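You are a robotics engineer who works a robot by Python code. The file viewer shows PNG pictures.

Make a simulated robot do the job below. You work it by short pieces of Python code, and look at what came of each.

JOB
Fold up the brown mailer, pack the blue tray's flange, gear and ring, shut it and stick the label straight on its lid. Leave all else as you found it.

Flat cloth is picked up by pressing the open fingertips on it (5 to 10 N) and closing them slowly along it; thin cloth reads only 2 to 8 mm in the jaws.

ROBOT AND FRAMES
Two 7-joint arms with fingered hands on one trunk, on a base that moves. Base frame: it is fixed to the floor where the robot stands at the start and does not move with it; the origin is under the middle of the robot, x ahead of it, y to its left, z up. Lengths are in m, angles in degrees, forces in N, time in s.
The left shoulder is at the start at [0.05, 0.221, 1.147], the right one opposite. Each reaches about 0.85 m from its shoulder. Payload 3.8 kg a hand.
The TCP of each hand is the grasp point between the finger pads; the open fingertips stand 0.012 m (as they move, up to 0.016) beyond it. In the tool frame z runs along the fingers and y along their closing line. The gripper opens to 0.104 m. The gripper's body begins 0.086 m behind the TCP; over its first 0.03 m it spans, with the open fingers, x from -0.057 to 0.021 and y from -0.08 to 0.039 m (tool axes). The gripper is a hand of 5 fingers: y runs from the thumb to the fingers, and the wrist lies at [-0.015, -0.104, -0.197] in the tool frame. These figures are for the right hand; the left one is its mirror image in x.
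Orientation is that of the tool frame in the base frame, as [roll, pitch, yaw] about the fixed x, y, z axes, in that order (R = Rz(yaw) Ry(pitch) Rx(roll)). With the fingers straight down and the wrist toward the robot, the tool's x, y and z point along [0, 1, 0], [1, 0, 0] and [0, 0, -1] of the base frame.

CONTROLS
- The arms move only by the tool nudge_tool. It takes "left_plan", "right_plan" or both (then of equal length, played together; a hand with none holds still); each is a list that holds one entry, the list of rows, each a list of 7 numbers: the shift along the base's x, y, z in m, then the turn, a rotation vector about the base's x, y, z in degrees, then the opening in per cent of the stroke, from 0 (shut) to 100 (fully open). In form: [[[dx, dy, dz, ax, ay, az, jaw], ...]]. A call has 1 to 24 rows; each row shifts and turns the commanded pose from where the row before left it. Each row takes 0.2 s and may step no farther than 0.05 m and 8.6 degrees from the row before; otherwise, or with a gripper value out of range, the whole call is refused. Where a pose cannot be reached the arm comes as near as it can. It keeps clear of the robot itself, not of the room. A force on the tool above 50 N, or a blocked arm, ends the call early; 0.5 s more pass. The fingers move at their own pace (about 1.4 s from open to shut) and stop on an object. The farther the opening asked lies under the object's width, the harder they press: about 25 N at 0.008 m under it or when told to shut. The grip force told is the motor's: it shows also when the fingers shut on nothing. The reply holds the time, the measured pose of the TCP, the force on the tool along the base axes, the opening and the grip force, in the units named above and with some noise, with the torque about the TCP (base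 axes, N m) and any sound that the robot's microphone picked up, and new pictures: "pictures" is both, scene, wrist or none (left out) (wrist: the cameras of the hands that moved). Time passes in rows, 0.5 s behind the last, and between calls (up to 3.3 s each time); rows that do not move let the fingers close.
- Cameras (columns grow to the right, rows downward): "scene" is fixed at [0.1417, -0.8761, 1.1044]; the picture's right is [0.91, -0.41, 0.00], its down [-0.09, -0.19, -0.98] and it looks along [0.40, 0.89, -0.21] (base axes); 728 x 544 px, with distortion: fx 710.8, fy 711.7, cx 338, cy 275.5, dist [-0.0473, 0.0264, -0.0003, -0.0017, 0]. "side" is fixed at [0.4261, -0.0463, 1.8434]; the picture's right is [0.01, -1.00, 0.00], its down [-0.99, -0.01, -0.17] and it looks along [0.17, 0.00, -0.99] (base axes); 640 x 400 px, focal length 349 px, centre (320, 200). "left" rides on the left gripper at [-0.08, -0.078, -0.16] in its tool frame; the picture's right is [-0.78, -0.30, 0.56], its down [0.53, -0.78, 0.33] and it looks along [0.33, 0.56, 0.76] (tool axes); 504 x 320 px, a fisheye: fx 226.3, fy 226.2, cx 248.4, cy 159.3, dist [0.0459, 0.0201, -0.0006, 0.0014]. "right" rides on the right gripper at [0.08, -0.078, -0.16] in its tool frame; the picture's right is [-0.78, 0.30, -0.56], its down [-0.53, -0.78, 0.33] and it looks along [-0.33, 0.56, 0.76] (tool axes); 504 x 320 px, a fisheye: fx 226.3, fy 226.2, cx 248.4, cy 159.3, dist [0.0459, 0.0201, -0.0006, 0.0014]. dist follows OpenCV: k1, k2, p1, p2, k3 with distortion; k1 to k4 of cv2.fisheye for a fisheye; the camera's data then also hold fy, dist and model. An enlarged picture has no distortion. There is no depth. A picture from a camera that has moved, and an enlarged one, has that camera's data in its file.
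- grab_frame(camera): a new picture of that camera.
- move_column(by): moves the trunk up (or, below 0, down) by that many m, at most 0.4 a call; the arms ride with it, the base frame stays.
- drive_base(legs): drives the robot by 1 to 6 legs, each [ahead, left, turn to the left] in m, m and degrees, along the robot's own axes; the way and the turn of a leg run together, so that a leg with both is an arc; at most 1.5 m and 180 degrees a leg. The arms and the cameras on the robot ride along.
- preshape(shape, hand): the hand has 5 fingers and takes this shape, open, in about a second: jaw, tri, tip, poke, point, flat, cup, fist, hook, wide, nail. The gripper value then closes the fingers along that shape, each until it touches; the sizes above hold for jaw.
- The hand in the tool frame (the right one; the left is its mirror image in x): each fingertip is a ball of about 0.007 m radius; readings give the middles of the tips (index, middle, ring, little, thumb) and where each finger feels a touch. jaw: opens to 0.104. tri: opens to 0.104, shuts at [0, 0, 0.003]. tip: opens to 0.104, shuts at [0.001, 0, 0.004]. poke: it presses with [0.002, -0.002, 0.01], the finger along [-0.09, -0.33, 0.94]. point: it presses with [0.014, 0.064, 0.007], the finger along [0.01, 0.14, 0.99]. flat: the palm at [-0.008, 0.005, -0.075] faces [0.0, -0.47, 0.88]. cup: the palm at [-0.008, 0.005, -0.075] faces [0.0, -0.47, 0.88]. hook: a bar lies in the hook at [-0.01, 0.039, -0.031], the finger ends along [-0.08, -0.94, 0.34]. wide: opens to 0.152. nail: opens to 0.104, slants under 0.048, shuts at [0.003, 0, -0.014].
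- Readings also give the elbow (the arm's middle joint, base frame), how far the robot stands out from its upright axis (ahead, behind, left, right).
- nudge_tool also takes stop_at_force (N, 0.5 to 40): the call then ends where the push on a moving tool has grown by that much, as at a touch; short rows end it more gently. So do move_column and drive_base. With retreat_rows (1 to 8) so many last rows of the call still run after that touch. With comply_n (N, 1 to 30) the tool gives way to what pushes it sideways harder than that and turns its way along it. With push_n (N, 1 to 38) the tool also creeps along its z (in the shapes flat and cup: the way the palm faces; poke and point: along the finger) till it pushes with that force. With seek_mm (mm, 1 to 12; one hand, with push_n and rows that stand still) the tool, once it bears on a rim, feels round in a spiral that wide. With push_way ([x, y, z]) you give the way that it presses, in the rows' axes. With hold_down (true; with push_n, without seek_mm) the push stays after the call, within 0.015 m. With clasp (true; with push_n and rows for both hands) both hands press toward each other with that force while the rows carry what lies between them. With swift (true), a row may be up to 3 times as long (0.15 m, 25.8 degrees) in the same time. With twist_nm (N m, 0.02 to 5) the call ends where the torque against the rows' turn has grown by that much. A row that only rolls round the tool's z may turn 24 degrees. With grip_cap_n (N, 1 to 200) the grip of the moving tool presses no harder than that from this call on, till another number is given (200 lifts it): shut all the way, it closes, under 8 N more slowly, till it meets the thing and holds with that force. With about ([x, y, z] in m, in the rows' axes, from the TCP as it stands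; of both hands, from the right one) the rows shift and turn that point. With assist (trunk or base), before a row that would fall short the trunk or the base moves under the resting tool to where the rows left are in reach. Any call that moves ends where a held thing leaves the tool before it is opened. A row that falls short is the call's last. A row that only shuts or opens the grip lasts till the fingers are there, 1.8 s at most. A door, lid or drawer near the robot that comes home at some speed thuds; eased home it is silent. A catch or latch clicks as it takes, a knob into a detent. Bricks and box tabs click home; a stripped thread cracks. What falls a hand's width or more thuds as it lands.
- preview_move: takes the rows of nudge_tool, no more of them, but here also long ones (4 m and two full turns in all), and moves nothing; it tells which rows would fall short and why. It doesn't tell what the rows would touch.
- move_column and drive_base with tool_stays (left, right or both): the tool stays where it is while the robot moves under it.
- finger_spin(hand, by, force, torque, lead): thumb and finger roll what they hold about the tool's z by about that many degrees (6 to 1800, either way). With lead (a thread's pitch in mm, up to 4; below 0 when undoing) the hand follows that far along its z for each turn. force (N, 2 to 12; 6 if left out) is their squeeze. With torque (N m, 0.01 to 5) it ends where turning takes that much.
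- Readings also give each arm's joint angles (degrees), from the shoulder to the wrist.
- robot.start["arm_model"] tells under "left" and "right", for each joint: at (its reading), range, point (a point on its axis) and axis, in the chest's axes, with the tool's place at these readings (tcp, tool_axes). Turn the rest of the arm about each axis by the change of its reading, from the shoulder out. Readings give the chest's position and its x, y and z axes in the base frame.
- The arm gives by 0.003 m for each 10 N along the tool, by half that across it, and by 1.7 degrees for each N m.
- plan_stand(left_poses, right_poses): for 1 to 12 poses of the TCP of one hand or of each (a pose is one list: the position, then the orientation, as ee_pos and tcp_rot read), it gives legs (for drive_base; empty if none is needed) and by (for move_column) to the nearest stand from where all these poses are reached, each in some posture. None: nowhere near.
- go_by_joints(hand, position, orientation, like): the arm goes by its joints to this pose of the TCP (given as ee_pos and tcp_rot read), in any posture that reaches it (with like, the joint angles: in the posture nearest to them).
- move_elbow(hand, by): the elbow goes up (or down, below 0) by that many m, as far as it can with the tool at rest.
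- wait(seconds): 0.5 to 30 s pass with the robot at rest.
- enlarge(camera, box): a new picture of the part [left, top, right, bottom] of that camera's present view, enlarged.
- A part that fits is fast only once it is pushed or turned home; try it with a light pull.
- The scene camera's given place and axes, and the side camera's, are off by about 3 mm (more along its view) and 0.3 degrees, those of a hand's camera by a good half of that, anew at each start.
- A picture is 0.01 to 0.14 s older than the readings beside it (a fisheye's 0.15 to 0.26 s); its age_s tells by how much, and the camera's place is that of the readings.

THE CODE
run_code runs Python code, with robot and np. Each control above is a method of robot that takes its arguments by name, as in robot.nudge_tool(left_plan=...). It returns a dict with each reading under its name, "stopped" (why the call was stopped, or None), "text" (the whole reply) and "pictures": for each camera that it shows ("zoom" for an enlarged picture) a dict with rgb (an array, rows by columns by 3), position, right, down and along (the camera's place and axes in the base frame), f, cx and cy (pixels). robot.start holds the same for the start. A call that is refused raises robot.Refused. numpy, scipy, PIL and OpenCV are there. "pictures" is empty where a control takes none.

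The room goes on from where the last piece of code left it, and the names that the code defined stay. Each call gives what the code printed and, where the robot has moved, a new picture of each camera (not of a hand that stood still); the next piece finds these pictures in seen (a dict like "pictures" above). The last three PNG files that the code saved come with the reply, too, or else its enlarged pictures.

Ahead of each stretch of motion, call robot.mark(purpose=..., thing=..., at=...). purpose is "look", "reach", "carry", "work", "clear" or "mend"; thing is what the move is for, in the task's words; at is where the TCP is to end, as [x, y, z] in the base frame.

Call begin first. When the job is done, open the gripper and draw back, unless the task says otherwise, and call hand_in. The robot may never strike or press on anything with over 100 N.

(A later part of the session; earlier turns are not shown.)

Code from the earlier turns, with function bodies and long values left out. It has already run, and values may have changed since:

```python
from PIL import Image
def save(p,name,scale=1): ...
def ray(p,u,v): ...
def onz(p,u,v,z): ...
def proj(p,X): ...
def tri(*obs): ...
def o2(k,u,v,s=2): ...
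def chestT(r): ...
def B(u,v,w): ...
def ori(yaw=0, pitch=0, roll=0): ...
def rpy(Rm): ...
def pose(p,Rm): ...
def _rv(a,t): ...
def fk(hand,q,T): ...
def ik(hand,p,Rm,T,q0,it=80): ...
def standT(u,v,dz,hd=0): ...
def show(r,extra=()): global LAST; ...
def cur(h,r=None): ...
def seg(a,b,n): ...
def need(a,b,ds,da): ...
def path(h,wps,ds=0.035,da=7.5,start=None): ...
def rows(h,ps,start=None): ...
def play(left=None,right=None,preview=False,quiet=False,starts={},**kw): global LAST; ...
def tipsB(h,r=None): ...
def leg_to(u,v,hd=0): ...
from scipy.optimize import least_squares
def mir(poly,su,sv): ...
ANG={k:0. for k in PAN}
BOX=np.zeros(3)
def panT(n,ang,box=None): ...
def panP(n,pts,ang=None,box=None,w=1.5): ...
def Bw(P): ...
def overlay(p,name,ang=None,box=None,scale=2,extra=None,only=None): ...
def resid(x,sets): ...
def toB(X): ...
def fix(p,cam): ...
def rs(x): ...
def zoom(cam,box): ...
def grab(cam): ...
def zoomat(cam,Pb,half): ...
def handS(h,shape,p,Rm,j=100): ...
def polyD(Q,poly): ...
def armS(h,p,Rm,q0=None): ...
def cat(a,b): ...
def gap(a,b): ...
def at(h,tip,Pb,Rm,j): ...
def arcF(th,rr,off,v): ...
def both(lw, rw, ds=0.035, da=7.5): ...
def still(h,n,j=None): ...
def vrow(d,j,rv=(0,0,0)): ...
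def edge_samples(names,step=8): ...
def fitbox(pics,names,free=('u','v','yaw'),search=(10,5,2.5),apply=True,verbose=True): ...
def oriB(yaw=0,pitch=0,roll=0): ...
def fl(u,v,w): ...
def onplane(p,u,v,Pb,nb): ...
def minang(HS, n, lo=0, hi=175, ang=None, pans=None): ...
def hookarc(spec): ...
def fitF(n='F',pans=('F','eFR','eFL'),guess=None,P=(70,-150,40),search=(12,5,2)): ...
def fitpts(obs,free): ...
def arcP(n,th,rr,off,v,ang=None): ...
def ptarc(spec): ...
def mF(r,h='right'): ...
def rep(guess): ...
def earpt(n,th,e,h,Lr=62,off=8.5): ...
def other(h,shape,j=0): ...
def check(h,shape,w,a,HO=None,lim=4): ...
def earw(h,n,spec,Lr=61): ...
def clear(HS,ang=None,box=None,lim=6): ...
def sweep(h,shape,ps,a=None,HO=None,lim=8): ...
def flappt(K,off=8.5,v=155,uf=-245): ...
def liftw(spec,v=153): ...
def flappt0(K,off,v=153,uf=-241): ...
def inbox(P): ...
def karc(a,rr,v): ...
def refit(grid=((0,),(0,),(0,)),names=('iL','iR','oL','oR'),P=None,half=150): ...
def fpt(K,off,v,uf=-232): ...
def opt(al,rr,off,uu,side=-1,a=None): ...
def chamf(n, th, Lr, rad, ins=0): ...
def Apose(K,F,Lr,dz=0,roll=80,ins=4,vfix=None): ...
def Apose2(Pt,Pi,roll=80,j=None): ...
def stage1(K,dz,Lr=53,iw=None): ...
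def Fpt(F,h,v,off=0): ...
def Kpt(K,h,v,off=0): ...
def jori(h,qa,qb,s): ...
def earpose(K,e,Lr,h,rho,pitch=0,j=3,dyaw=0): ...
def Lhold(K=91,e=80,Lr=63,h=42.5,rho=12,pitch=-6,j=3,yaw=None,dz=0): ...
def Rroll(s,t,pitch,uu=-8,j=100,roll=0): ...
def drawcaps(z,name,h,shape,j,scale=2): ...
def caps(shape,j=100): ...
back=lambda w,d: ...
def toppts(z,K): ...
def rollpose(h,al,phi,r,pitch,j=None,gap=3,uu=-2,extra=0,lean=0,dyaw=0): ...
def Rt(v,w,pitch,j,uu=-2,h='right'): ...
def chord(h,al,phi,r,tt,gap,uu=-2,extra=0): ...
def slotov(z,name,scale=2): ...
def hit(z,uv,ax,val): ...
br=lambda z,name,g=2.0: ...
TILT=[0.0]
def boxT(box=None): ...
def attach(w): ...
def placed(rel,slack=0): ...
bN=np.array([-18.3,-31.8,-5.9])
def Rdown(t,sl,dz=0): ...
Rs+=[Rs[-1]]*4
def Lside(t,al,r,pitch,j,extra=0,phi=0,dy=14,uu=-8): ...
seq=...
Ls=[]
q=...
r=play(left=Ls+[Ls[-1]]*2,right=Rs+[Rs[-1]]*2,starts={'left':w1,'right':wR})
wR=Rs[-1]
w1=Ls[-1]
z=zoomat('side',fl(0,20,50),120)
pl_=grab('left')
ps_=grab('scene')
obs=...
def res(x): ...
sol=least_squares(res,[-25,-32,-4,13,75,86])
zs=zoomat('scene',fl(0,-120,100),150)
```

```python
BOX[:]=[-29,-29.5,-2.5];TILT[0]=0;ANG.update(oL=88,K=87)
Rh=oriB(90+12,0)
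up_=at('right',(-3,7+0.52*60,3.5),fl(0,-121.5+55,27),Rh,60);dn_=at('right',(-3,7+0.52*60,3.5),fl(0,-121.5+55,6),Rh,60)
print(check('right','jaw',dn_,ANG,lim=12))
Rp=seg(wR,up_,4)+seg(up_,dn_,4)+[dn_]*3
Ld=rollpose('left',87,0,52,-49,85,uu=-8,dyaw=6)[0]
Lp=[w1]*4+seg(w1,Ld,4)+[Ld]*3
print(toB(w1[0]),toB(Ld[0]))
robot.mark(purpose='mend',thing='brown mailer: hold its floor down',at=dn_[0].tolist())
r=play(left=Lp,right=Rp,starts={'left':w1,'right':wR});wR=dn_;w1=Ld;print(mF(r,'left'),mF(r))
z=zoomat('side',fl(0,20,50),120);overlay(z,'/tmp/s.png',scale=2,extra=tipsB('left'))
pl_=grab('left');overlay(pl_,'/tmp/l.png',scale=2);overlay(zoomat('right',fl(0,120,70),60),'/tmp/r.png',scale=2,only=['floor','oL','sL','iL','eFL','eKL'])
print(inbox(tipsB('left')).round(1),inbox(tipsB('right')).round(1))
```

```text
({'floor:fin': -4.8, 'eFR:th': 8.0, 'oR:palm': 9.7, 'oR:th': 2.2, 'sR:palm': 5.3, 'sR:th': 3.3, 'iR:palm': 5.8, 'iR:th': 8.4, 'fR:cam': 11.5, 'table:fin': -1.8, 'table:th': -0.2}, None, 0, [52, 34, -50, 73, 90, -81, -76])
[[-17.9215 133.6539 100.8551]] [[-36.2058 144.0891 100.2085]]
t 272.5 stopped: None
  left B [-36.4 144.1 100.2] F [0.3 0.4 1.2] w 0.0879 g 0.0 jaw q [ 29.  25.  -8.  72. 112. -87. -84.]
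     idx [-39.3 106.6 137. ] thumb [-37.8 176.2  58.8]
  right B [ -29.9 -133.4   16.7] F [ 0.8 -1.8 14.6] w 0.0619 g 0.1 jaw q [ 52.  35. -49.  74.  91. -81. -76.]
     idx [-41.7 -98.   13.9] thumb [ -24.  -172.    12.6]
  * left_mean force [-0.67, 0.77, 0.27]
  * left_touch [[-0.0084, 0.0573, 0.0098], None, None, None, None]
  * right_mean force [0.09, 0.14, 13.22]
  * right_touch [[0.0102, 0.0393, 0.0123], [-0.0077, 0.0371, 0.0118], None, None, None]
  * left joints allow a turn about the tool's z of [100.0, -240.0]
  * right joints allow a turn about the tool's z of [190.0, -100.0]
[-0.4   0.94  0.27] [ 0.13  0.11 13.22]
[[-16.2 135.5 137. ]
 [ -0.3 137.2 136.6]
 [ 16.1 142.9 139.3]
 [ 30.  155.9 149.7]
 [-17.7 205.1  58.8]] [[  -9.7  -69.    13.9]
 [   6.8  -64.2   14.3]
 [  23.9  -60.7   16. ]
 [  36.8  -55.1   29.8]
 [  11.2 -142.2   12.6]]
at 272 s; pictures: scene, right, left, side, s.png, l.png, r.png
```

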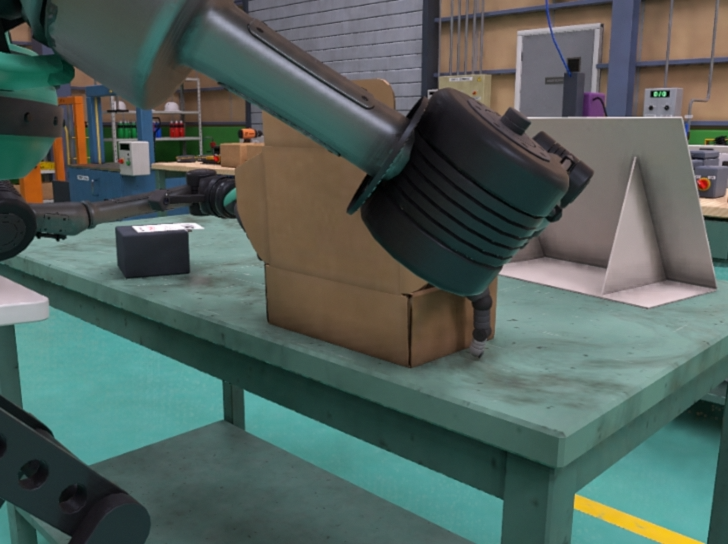

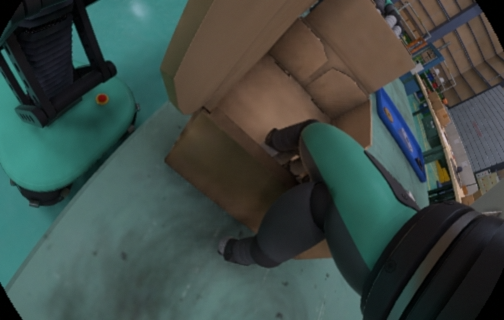

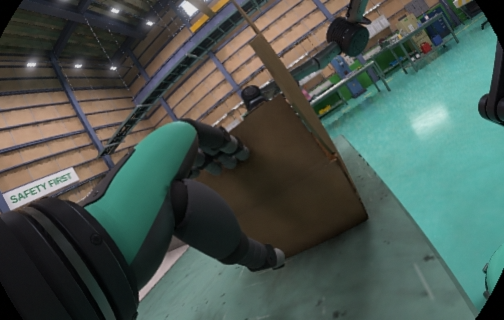

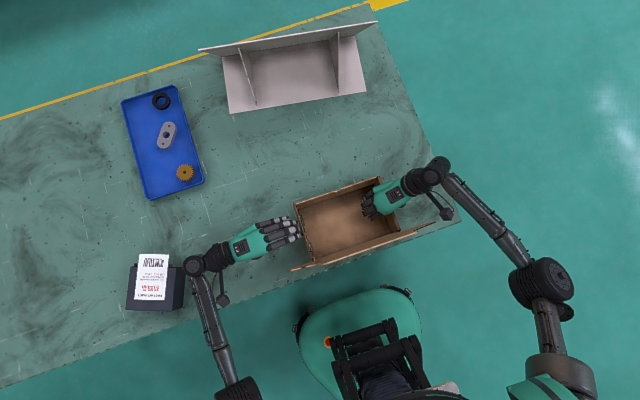

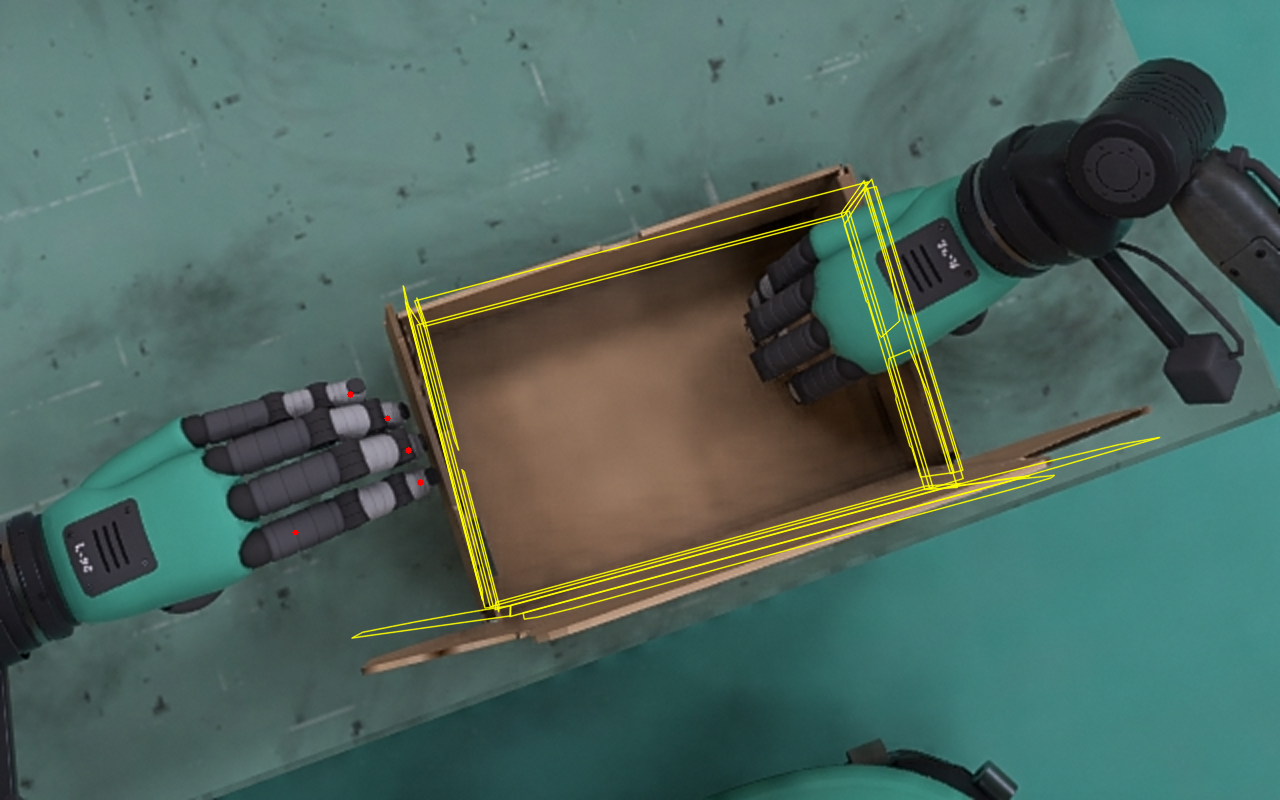

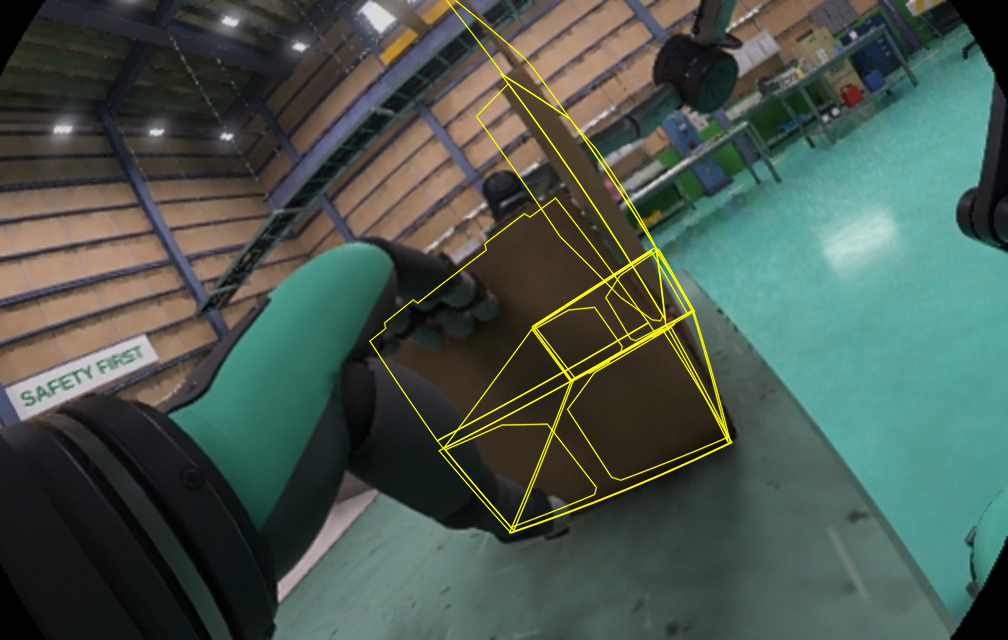

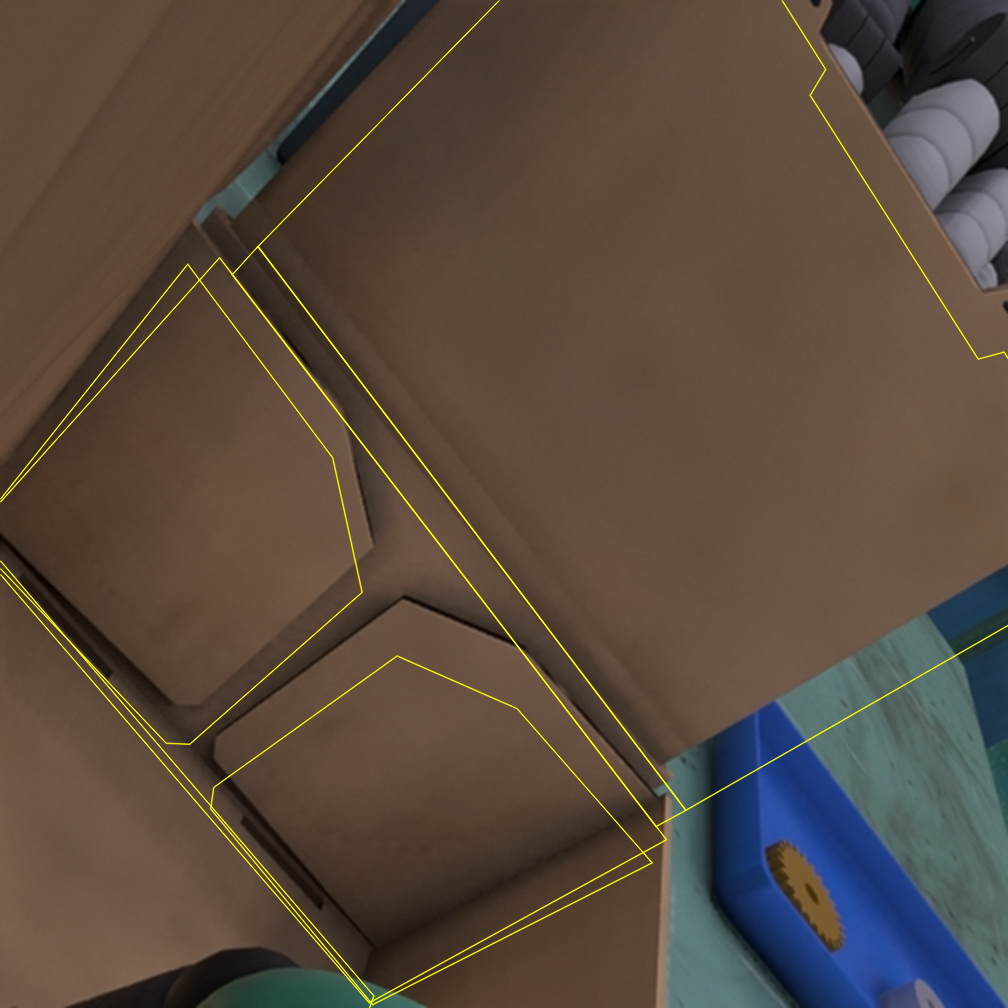

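```python
ps_=grab('scene')
obs=[(z,'F',(153.4,118.2),(401,315),2),(z,'F',(153.4,-118.2),(838,168),2),(ps_,'floor',(-78,-122,0),(410,366),1),(ps_,'floor',(-78,120,0),(268,323),1),(z,'iL',(70.8,280),(388,307),2),(z,'fL',(-273,178),(365,670),2),(z,'fR',(-273,-178),(1148,410),2),(z,'oR',(78,-198.7),(848,166),2)]
def res(x):
    BOX[:]=x[:3];ANG['oL']=x[3];ANG['K']=x[4];ANG['F']=x[5];o=[]
    for p,n,pt,uv,sc in obs: o+=list(proj(p,Bw(panP(n,[pt])))[0]-((np.array(uv)+.5)/sc-.5))
    return np.array(o)
sol=least_squares(res,[-29,-25,2,87,85,86]);print(sol.x.round(1),res(sol.x).round(1))
slotov(zoomat('side',fl(0,115,10),50),'/tmp/b.png');overlay(z,'/tmp/s.png',scale=2);overlay(pl_,'/tmp/l.png',scale=2)
print(inbox(tipsB('left')).round(1))
```

```text
[-27.7 -24.3   1.6  88.9  86.7  88.9] [-2.2  1.2  1.  -0.8  0.8  3.7 -0.   1.6 -0.1 -0.2 -1.9 -0.2  1.9  0.2 -0.4 -0.3]
[[ -7.9 131.1 137. ]
 [  8.1 131.7 136.6]
 [ 24.8 136.2 139.3]
 [ 39.7 148.1 149.7]
 [ -4.4 200.7  58.8]]
at 272 s; pictures: b.png, s.png, l.png
```

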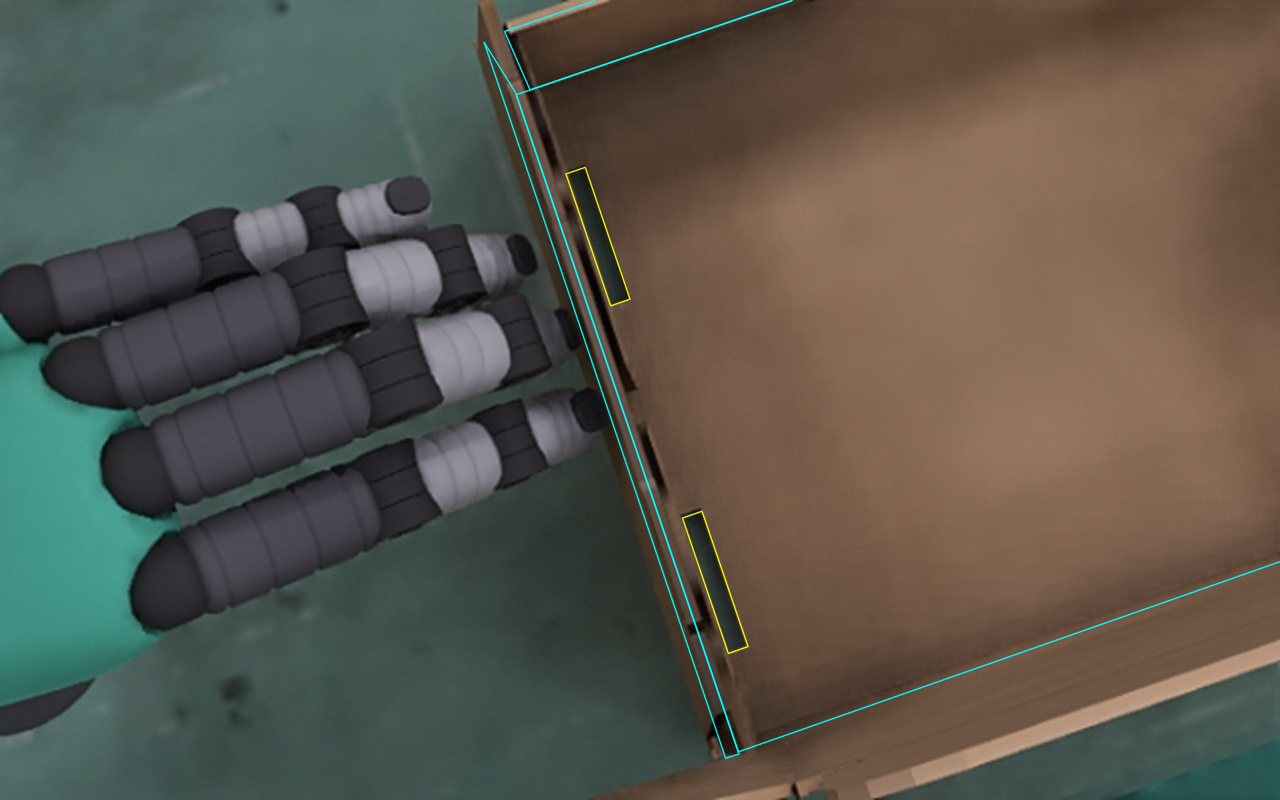

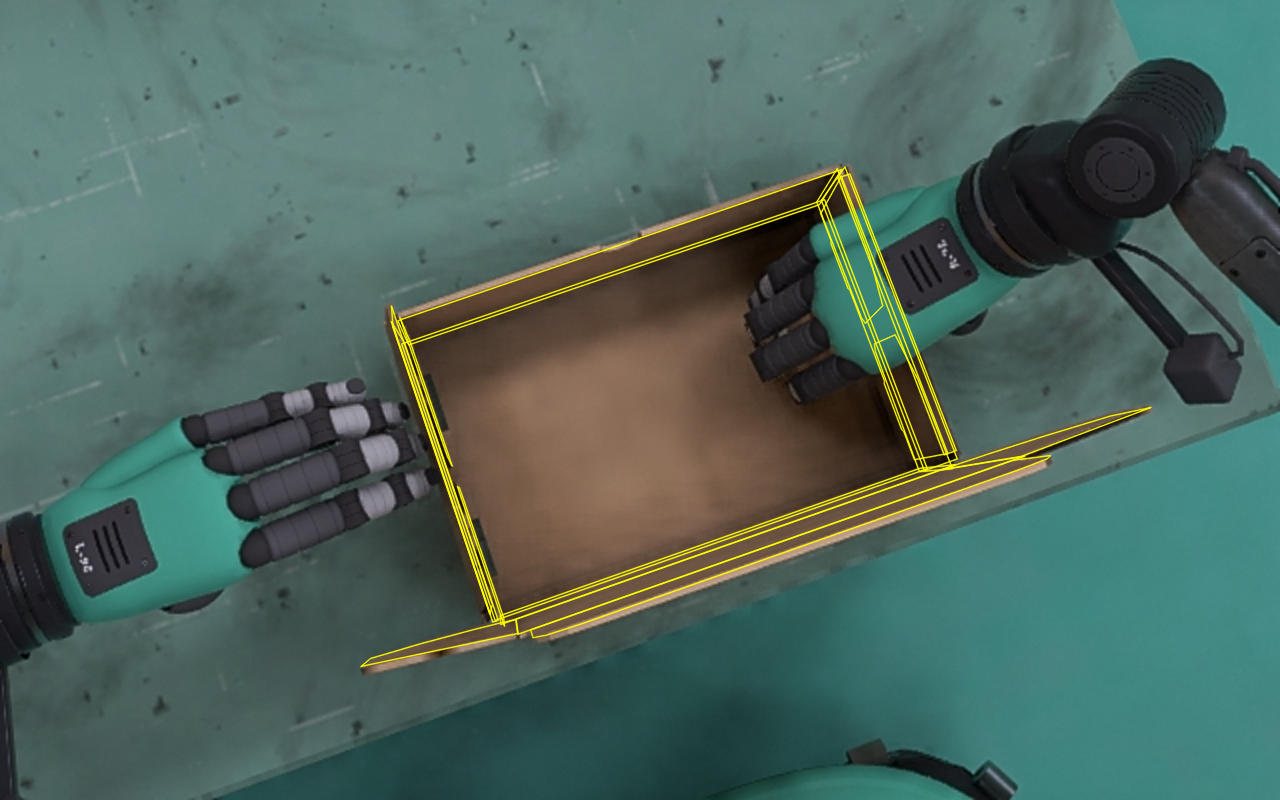

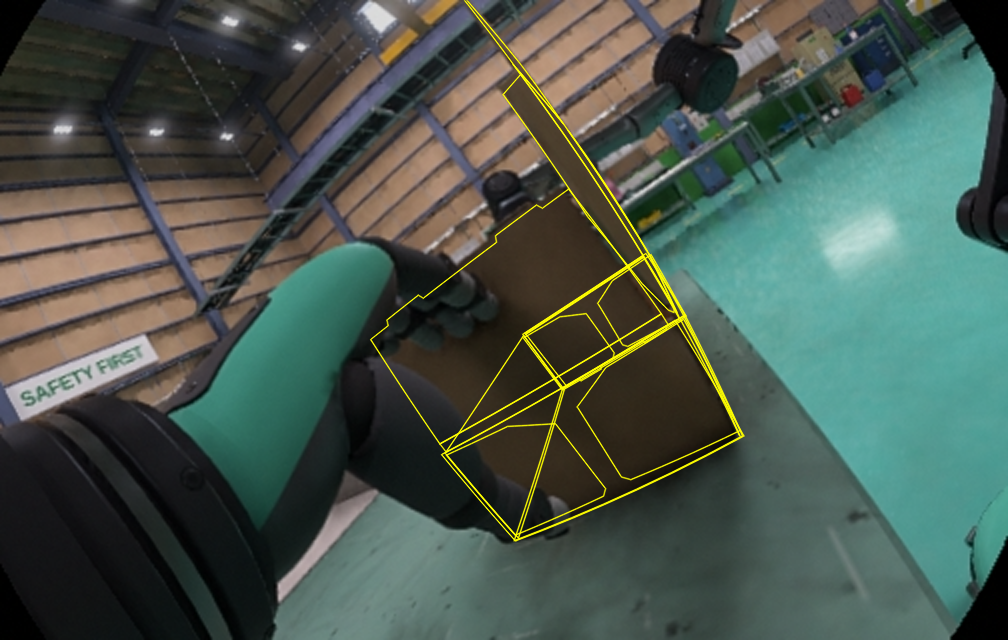

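```python
S1=[chord('left',90,*t,uu=-4) for t in ((5,50,-27,64),(15,49,-28,55),(25,48,-28,45),(35,47,-29,35),(45,47,-30,26),(55,46,-30,18),(65,46,-31,12),(75,46,-31,7),(85,46,-31,4),(95,46,-31,2.5))]
q=None;HR=other('right','jaw',60)
for w,a in S1:
    A,q,e=armS('left',*w[:2],q);HA=cat(handS('left','jaw',*w),A)
    print(a['sL']*2,inbox(toB(w[0]))[0].round(),round(w[2]),{k:v for k,v in clear(HA,a,lim=12).items() if (k!='iL:fin' or v<-1.5) and k[0]!='e'},gap(HR,HA)[0],round(e*1000),q.round().astype(int).tolist())
ps=[w for w,a in S1]
robot.mark(purpose='work',thing='brown mailer: left inner wall',at=ps[-1][0].tolist())
r=play(left=ps+[ps[-1]]*2,starts={'left':w1});w1=ps[-1];print(mF(r,'left'),mF(r))
ANG.update(oL=90,sL=47,iL=47)
z=zoomat('side',fl(0,20,50),110);slotov(z,'/tmp/s.png')
overlay(zoomat('right',fl(0,100,60),60),'/tmp/r.png',scale=2,only=['floor','oL','sL','iL'])
overlay(grab('left'),'/tmp/l.png',scale=2,only=['floor','oL','sL','iL'])
print(inbox(tipsB('left')).round(1))
```

```text
5.0 [ -7. 162.  96.] 90 {} 182 0 [30, 24, -9, 70, 113, -89, -86]
15.0 [ -7. 153.  95.] 90 {} 173 0 [30, 23, -9, 71, 112, -88, -86]
25.0 [ -7. 144.  94.] 88 {} 164 0 [30, 22, -10, 71, 112, -87, -85]
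35.0 [ -7. 135.  92.] 84 {} 156 0 [30, 22, -11, 72, 111, -86, -85]
45.0 [ -7. 127.  89.] 81 {} 147 0 [30, 21, -11, 72, 110, -85, -85]
55.0 [ -7. 119.  86.] 75 {} 139 0 [30, 21, -12, 73, 109, -84, -84]
65.0 [ -7. 113.  82.] 71 {'oL:th': 11.8} 132 0 [30, 21, -14, 74, 107, -83, -83]
75.0 [ -7. 108.  79.] 66 {'oL:th': 6.7} 126 0 [30, 22, -15, 76, 104, -81, -81]
85.0 [ -7. 105.  75.] 62 {'oL:th': 3.5} 121 0 [31, 23, -17, 78, 101, -80, -78]
95.0 [ -7. 103.  71.] 57 {'oL:th': 1.8} 118 0 [33, 24, -20, 80, 97, -79, -75]
t 275.4 stopped: None
  left B [-37.5  79.   71.1] F [-0.5  0.8  2.3] w 0.061 g 0.0 jaw q [ 33.  24. -20.  80.  98. -79. -75.]
     idx [-43.4  45.5  87.6] thumb [-38.8 108.8  47.4]
  right B [ -29.1 -133.5   16.4] F [ 0.5 -2.2 14.2] w 0.0629 g 0.1 jaw q [ 52.  35. -49.  74.  91. -81. -76.]
     idx [-42.  -96.4  13.5] thumb [ -23.1 -172.1   12.3]
  * left_mean force [0.06, 0.67, 1.54]
  * left_touch [None, [0.0121, 0.0366, 0.0115], None, None, None]
  * right_mean force [0.72, -2.22, 13.99]
  * right_touch [None, [-0.008, 0.0377, 0.0117], None, None, None]
  * left joints allow a turn about the tool's z of [110.0, -160.0]
[0.27 0.62 1.54] [-0.01 -2.33 13.99]
[[-13.7  70.2  87.6]
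 [  3.7  70.   88.7]
 [ 20.2  72.8  91.7]
 [ 36.6  77.4 102.4]
 [ -7.3 133.3  47.4]]
at 275 s; pictures: scene, left, side, s.png, r.png, l.png
```

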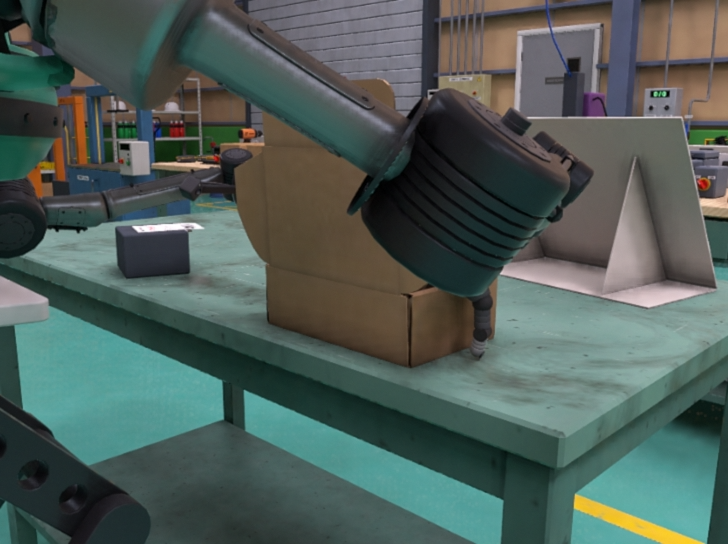

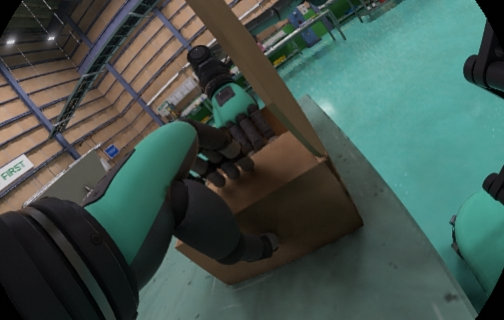

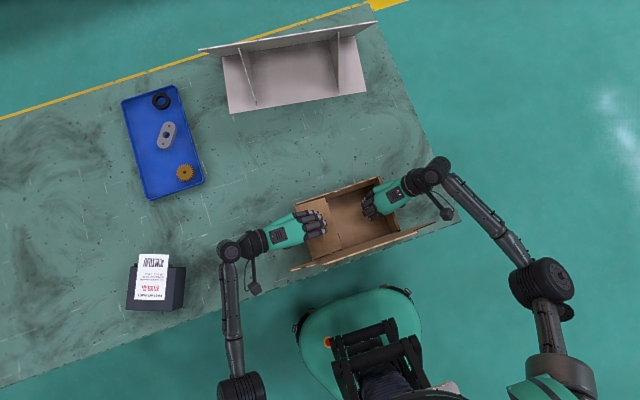

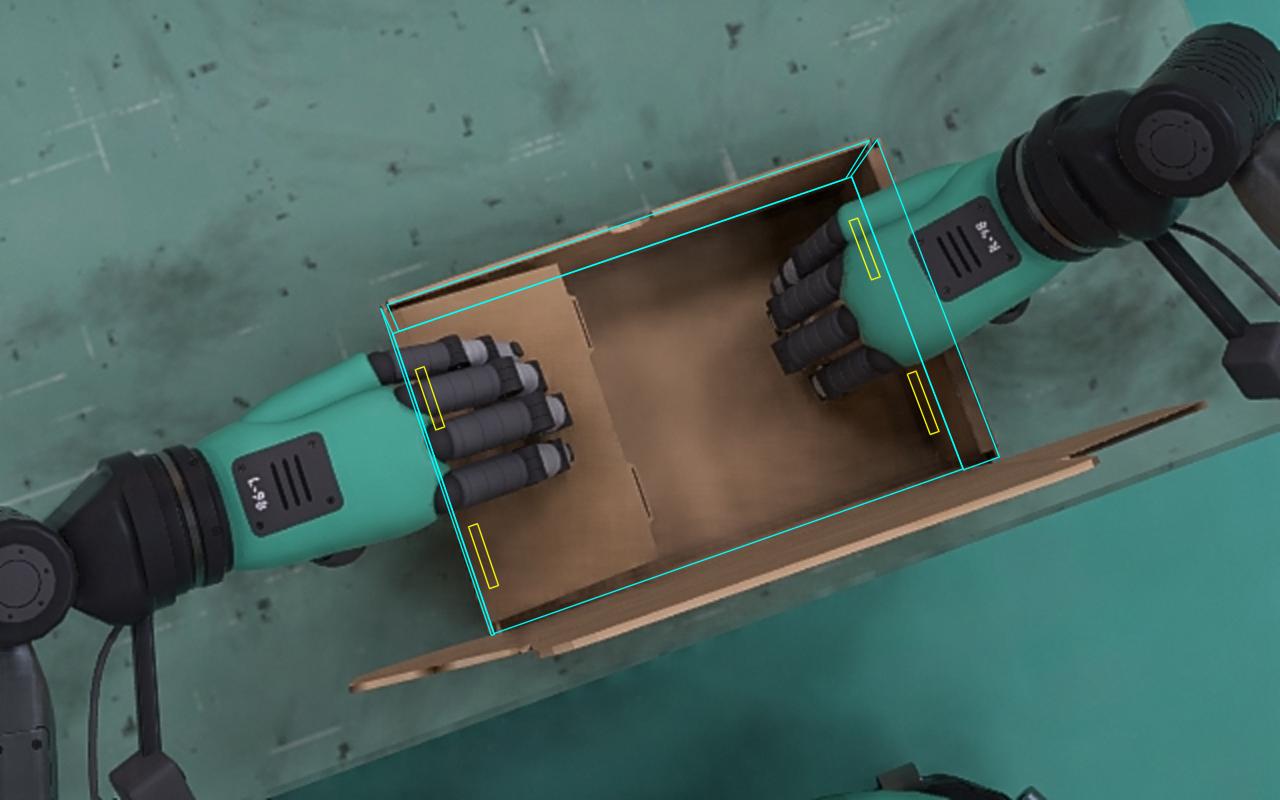

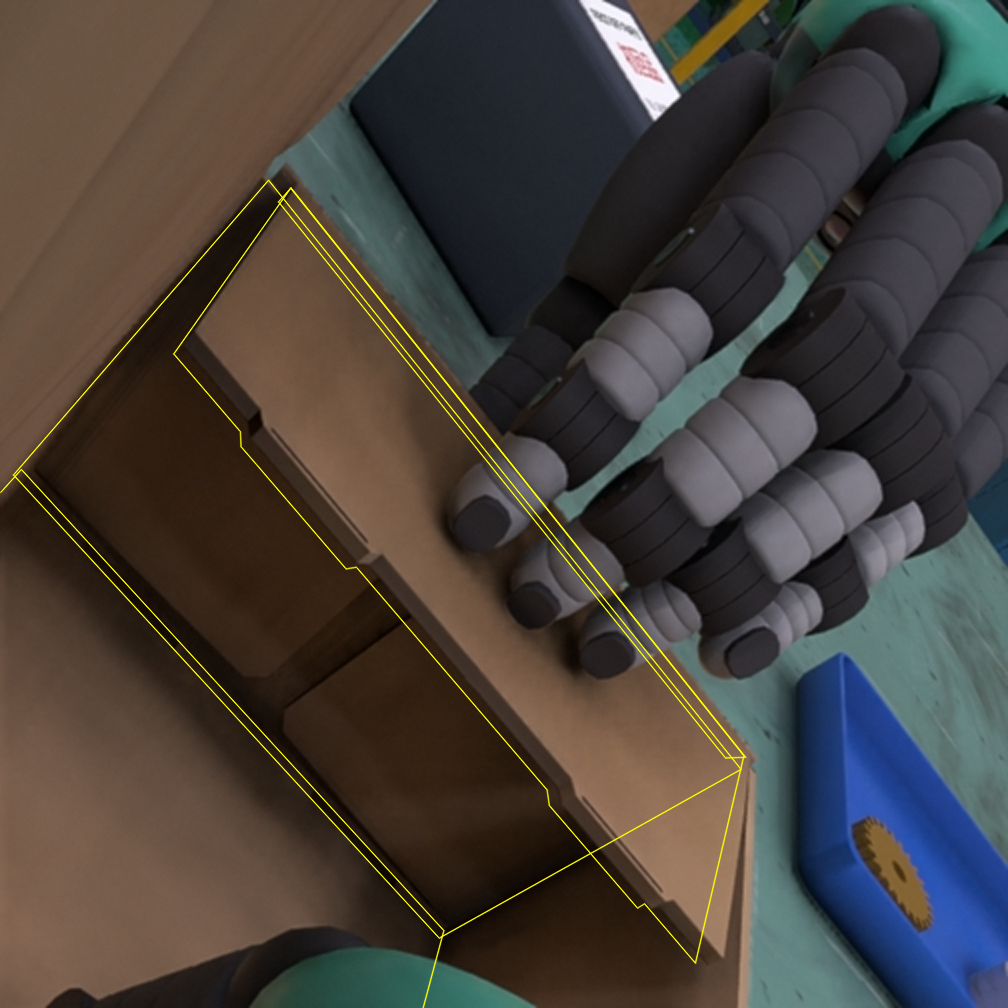

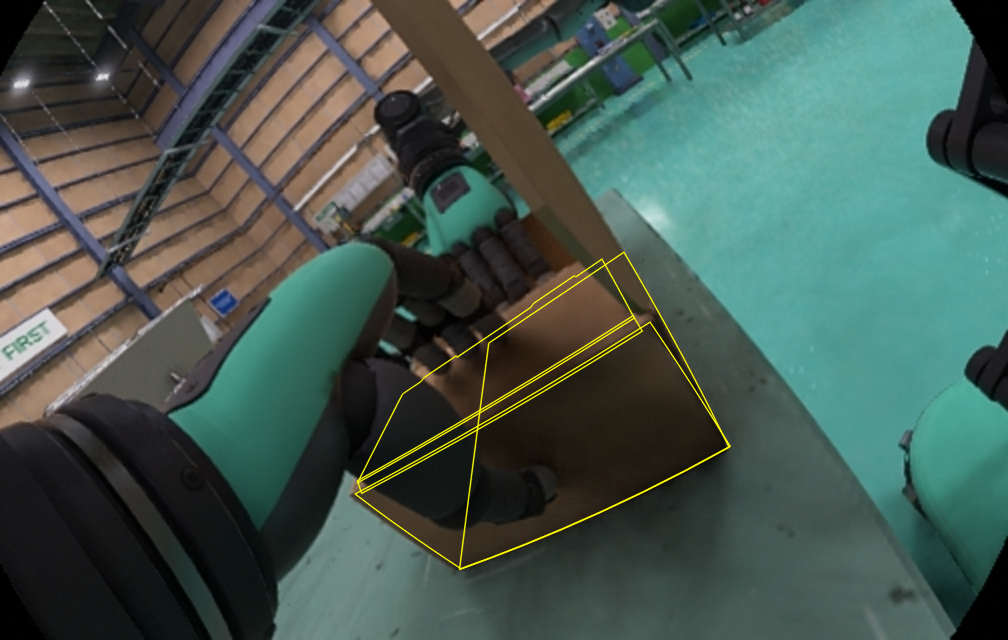

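```python
S2=[chord('left',90,*t,uu=-4) for t in ((105,47,-33,1.5),(115,49,-36,1),(125,51,-41,1),(134,53,-46,1),(143,55,-52,1),(151,57,-57,1),(158,58,-60,1))]
ps=[w for w,a in S2];print([(inbox(toB(w[0]))[0].round(),round(w[2])) for w in ps[-2:]])
wc=(Bw(fl(-6,116,22))[0],oriB(-90,-9),0);wd=(Bw(fl(-6,118,23))[0],oriB(-90,-14),0)
print(check('left','jaw',(wc[0],wc[1],10),{**ANG,'sL':90,'iL':90},lim=12),check('left','jaw',(wc[0],oriB(-90,-3),10),{**ANG,'sL':90,'iL':90},lim=20)[0])
ps+=seg(ps[-1],wc,3)+seg(wc,wd,3)+[wd]*3
robot.mark(purpose='work',thing='brown mailer: left inner wall',at=wd[0].tolist())
r=play(left=ps,starts={'left':w1},stop_at_force=20);w1=wd;print(mF(r,'left'),mF(r))
br(zoomat('right',fl(0,114,25),50),'/tmp/l2.png')
zs=zoomat('side',fl(-50,112,30),24);zs2=dict(zs);zs2['rgb']=np.clip(zs['rgb']*2.2,0,255).astype(np.uint8);slotov(zs2,'/tmp/a.png')
print(inbox(tipsB('left')).round(1))
```

```text
[(array([ -7., 106.,  32.]), 37), (array([ -7., 109.,  28.]), 31)]
({'floor:fin': 9.6, 'floor:th': 8.5, 'eFL:fin': 2.7, 'eFL:th': 6.5, 'eKL:fin': 5.5, 'eKL:th': -0.2, 'oL:fin': 5.9, 'oL:palm': 10.7, 'oL:th': -3.5, 'sL:palm': 8.0, 'iL:fin': -0.6, 'iL:palm': 9.2, 'iL:th': 3.0, 'table:th': 10.5}, None, 0, [39, 27, -33, 82, 80, -79, -64]) {'floor:fin': 8.3, 'floor:th': 9.8, 'eFL:fin': 4.4, 'eFL:palm': 18.4, 'eFL:th': 6.7, 'eKL:fin': 5.3, 'eKL:th': 0.1, 'oL:fin': 7.6, 'oL:palm': 13.5, 'oL:th': -3.1, 'sL:fin': 18.8, 'sL:palm': 9.8, 'sL:th': 15.1, 'iL:fin': 1.1, 'iL:palm': 10.5, 'iL:th': 3.4, 'fL:cam': 11.5, 'table:fin': 11.3, 'table:th': 11.7}
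t 279.5 stopped: None
  left B [-36.9  91.4  26.6] F [-1.5 -3.   5.4] w 0.0257 g 25.0 jaw q [ 37.  26. -30.  81.  84. -79. -68.]
     idx [-41.8  71.3  28.2] thumb [-37.1 106.2  22.1]
  right B [ -29.  -133.8   16.4] F [ 1.2 -2.2 13.9] w 0.0621 g 0.0 jaw q [ 52.  35. -49.  74.  91. -81. -76.]
     idx [-40.6 -96.9  13.5] thumb [ -23.  -172.4   12.3]
  * left_mean force [0.33, -3.71, 6.27]
  * left_touch [[-0.0049, 0.0162, 0.0041], [0.0116, 0.0166, 0.004], [0.0262, 0.0163, 0.0], [0.0432, 0.0155, -0.0117], [-0.0008, -0.0094, 0.0029]]
  * right_mean force [1.62, -1.77, 13.73]
  * right_touch [None, [-0.0078, 0.0384, 0.0116], None, None, None]
  * left joints allow a turn about the tool's z of [120.0, -170.0]
[-0.84 -3.63  6.27] [ 0.99 -2.19 13.73]
[[-11.4  96.   28.2]
 [  6.   94.6  29. ]
 [ 20.2  96.3  31.9]
 [ 36.6  99.8  44. ]
 [ -5.6 130.7  22.1]]
at 280 s; pictures: scene, left, side, l2.png, a.png
```

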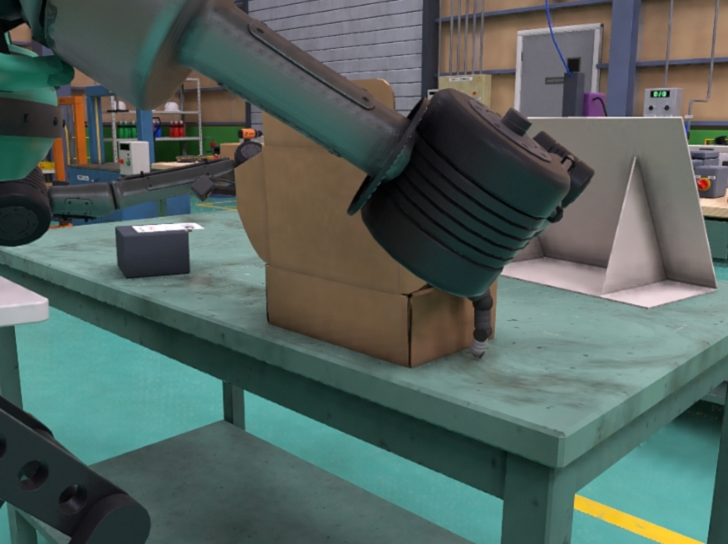

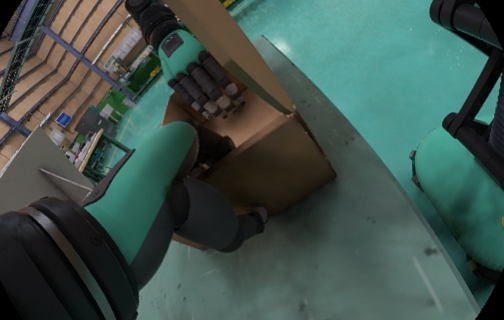

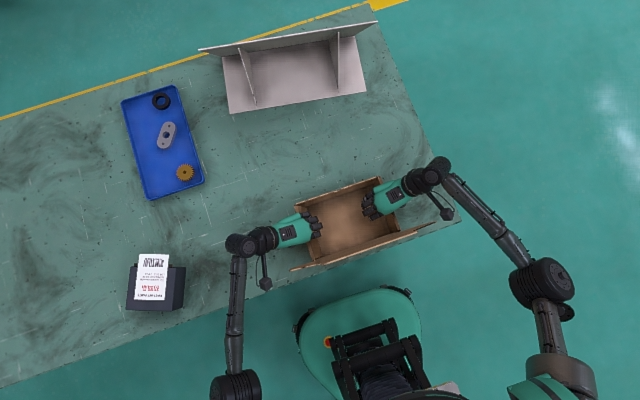

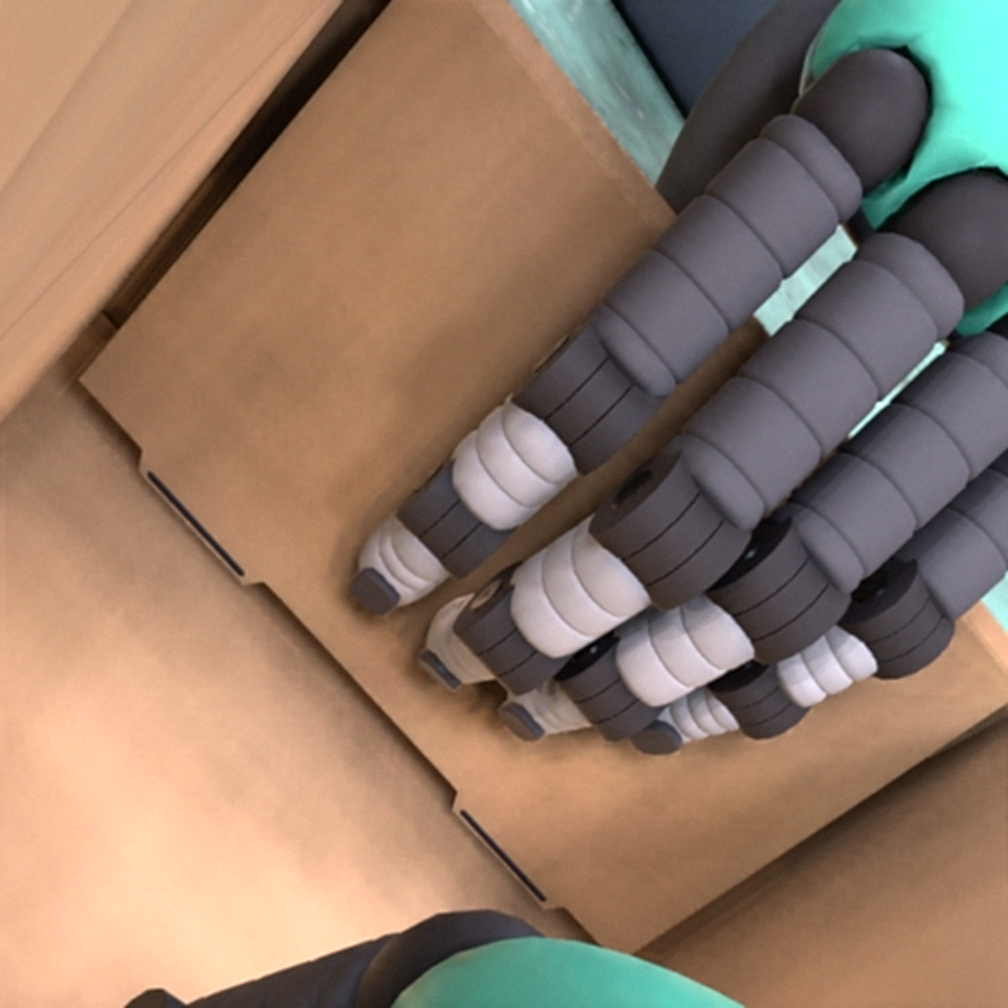

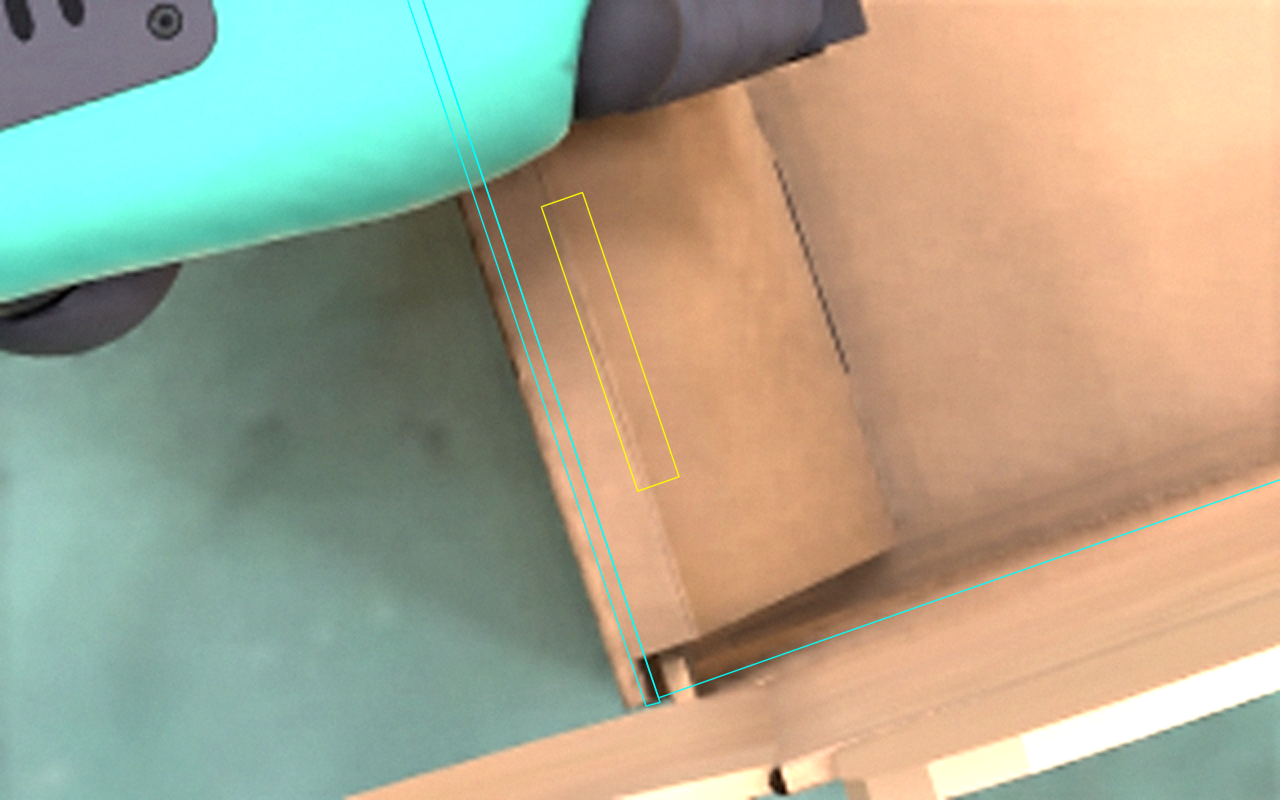

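```python
we=(Bw(fl(-6,118.5,29.5))[0],oriB(-90,-19),0)
robot.mark(purpose='work',thing='brown mailer: left inner wall tabs',at=we[0].tolist())
r=play(left=seg(w1,we,3)+[we]*3,starts={'left':w1});w1=we;print(mF(r,'left'),mF(r))
br(zoomat('right',fl(0,114,25),50),'/tmp/l2.png')
zs=zoomat('side',fl(-50,112,30),24);zs2=dict(zs);zs2['rgb']=np.clip(zs['rgb']*2.2,0,255).astype(np.uint8);slotov(zs2,'/tmp/a.png')
print(inbox(tipsB('left')).round(1))
```

```text
t 281.6 stopped: None
  left B [-38.   95.4  27.2] F [-2.8 -0.   0.3] w 0.0141 g 25.3 jaw q [ 35.  26. -27.  80.  87. -79. -71.]
     idx [-42.5  84.7  28.7] thumb [-38.6 104.9  22.5]
  right B [ -28.6 -133.2   16.5] F [ 0.2 -2.3 13.1] w 0.0623 g 0.0 jaw q [ 52.  35. -49.  74.  91. -81. -76.]
     idx [-40.3 -96.3  13.6] thumb [ -22.6 -171.8   12.4]
  * left_mean force [-0.96, -1.12, -0.03]
  * left_touch [[-0.0048, 0.0065, 0.0008], [0.0108, 0.0059, 0.0013], [0.0276, 0.0067, -0.0032], [0.0502, 0.0213, -0.0524], [0.0001, -0.0071, 0.0025]]
  * right_mean force [0.69, -2.0, 13.99]
  * right_touch [None, [-0.008, 0.0378, 0.0118], None, None, None]
  * left joints allow a turn about the tool's z of [110.0, -160.0]
[-1.26 -0.77 -0.03] [ 0.03 -2.12 13.99]
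[[-11.7 109.4  28.7]
 [  3.7 108.1  28.5]
 [ 19.7 107.7  32.3]
 [ 36.1 109.2  43.9]
 [ -7.3 129.4  22.5]]
at 282 s; pictures: scene, left, side, l2.png, a.png
```

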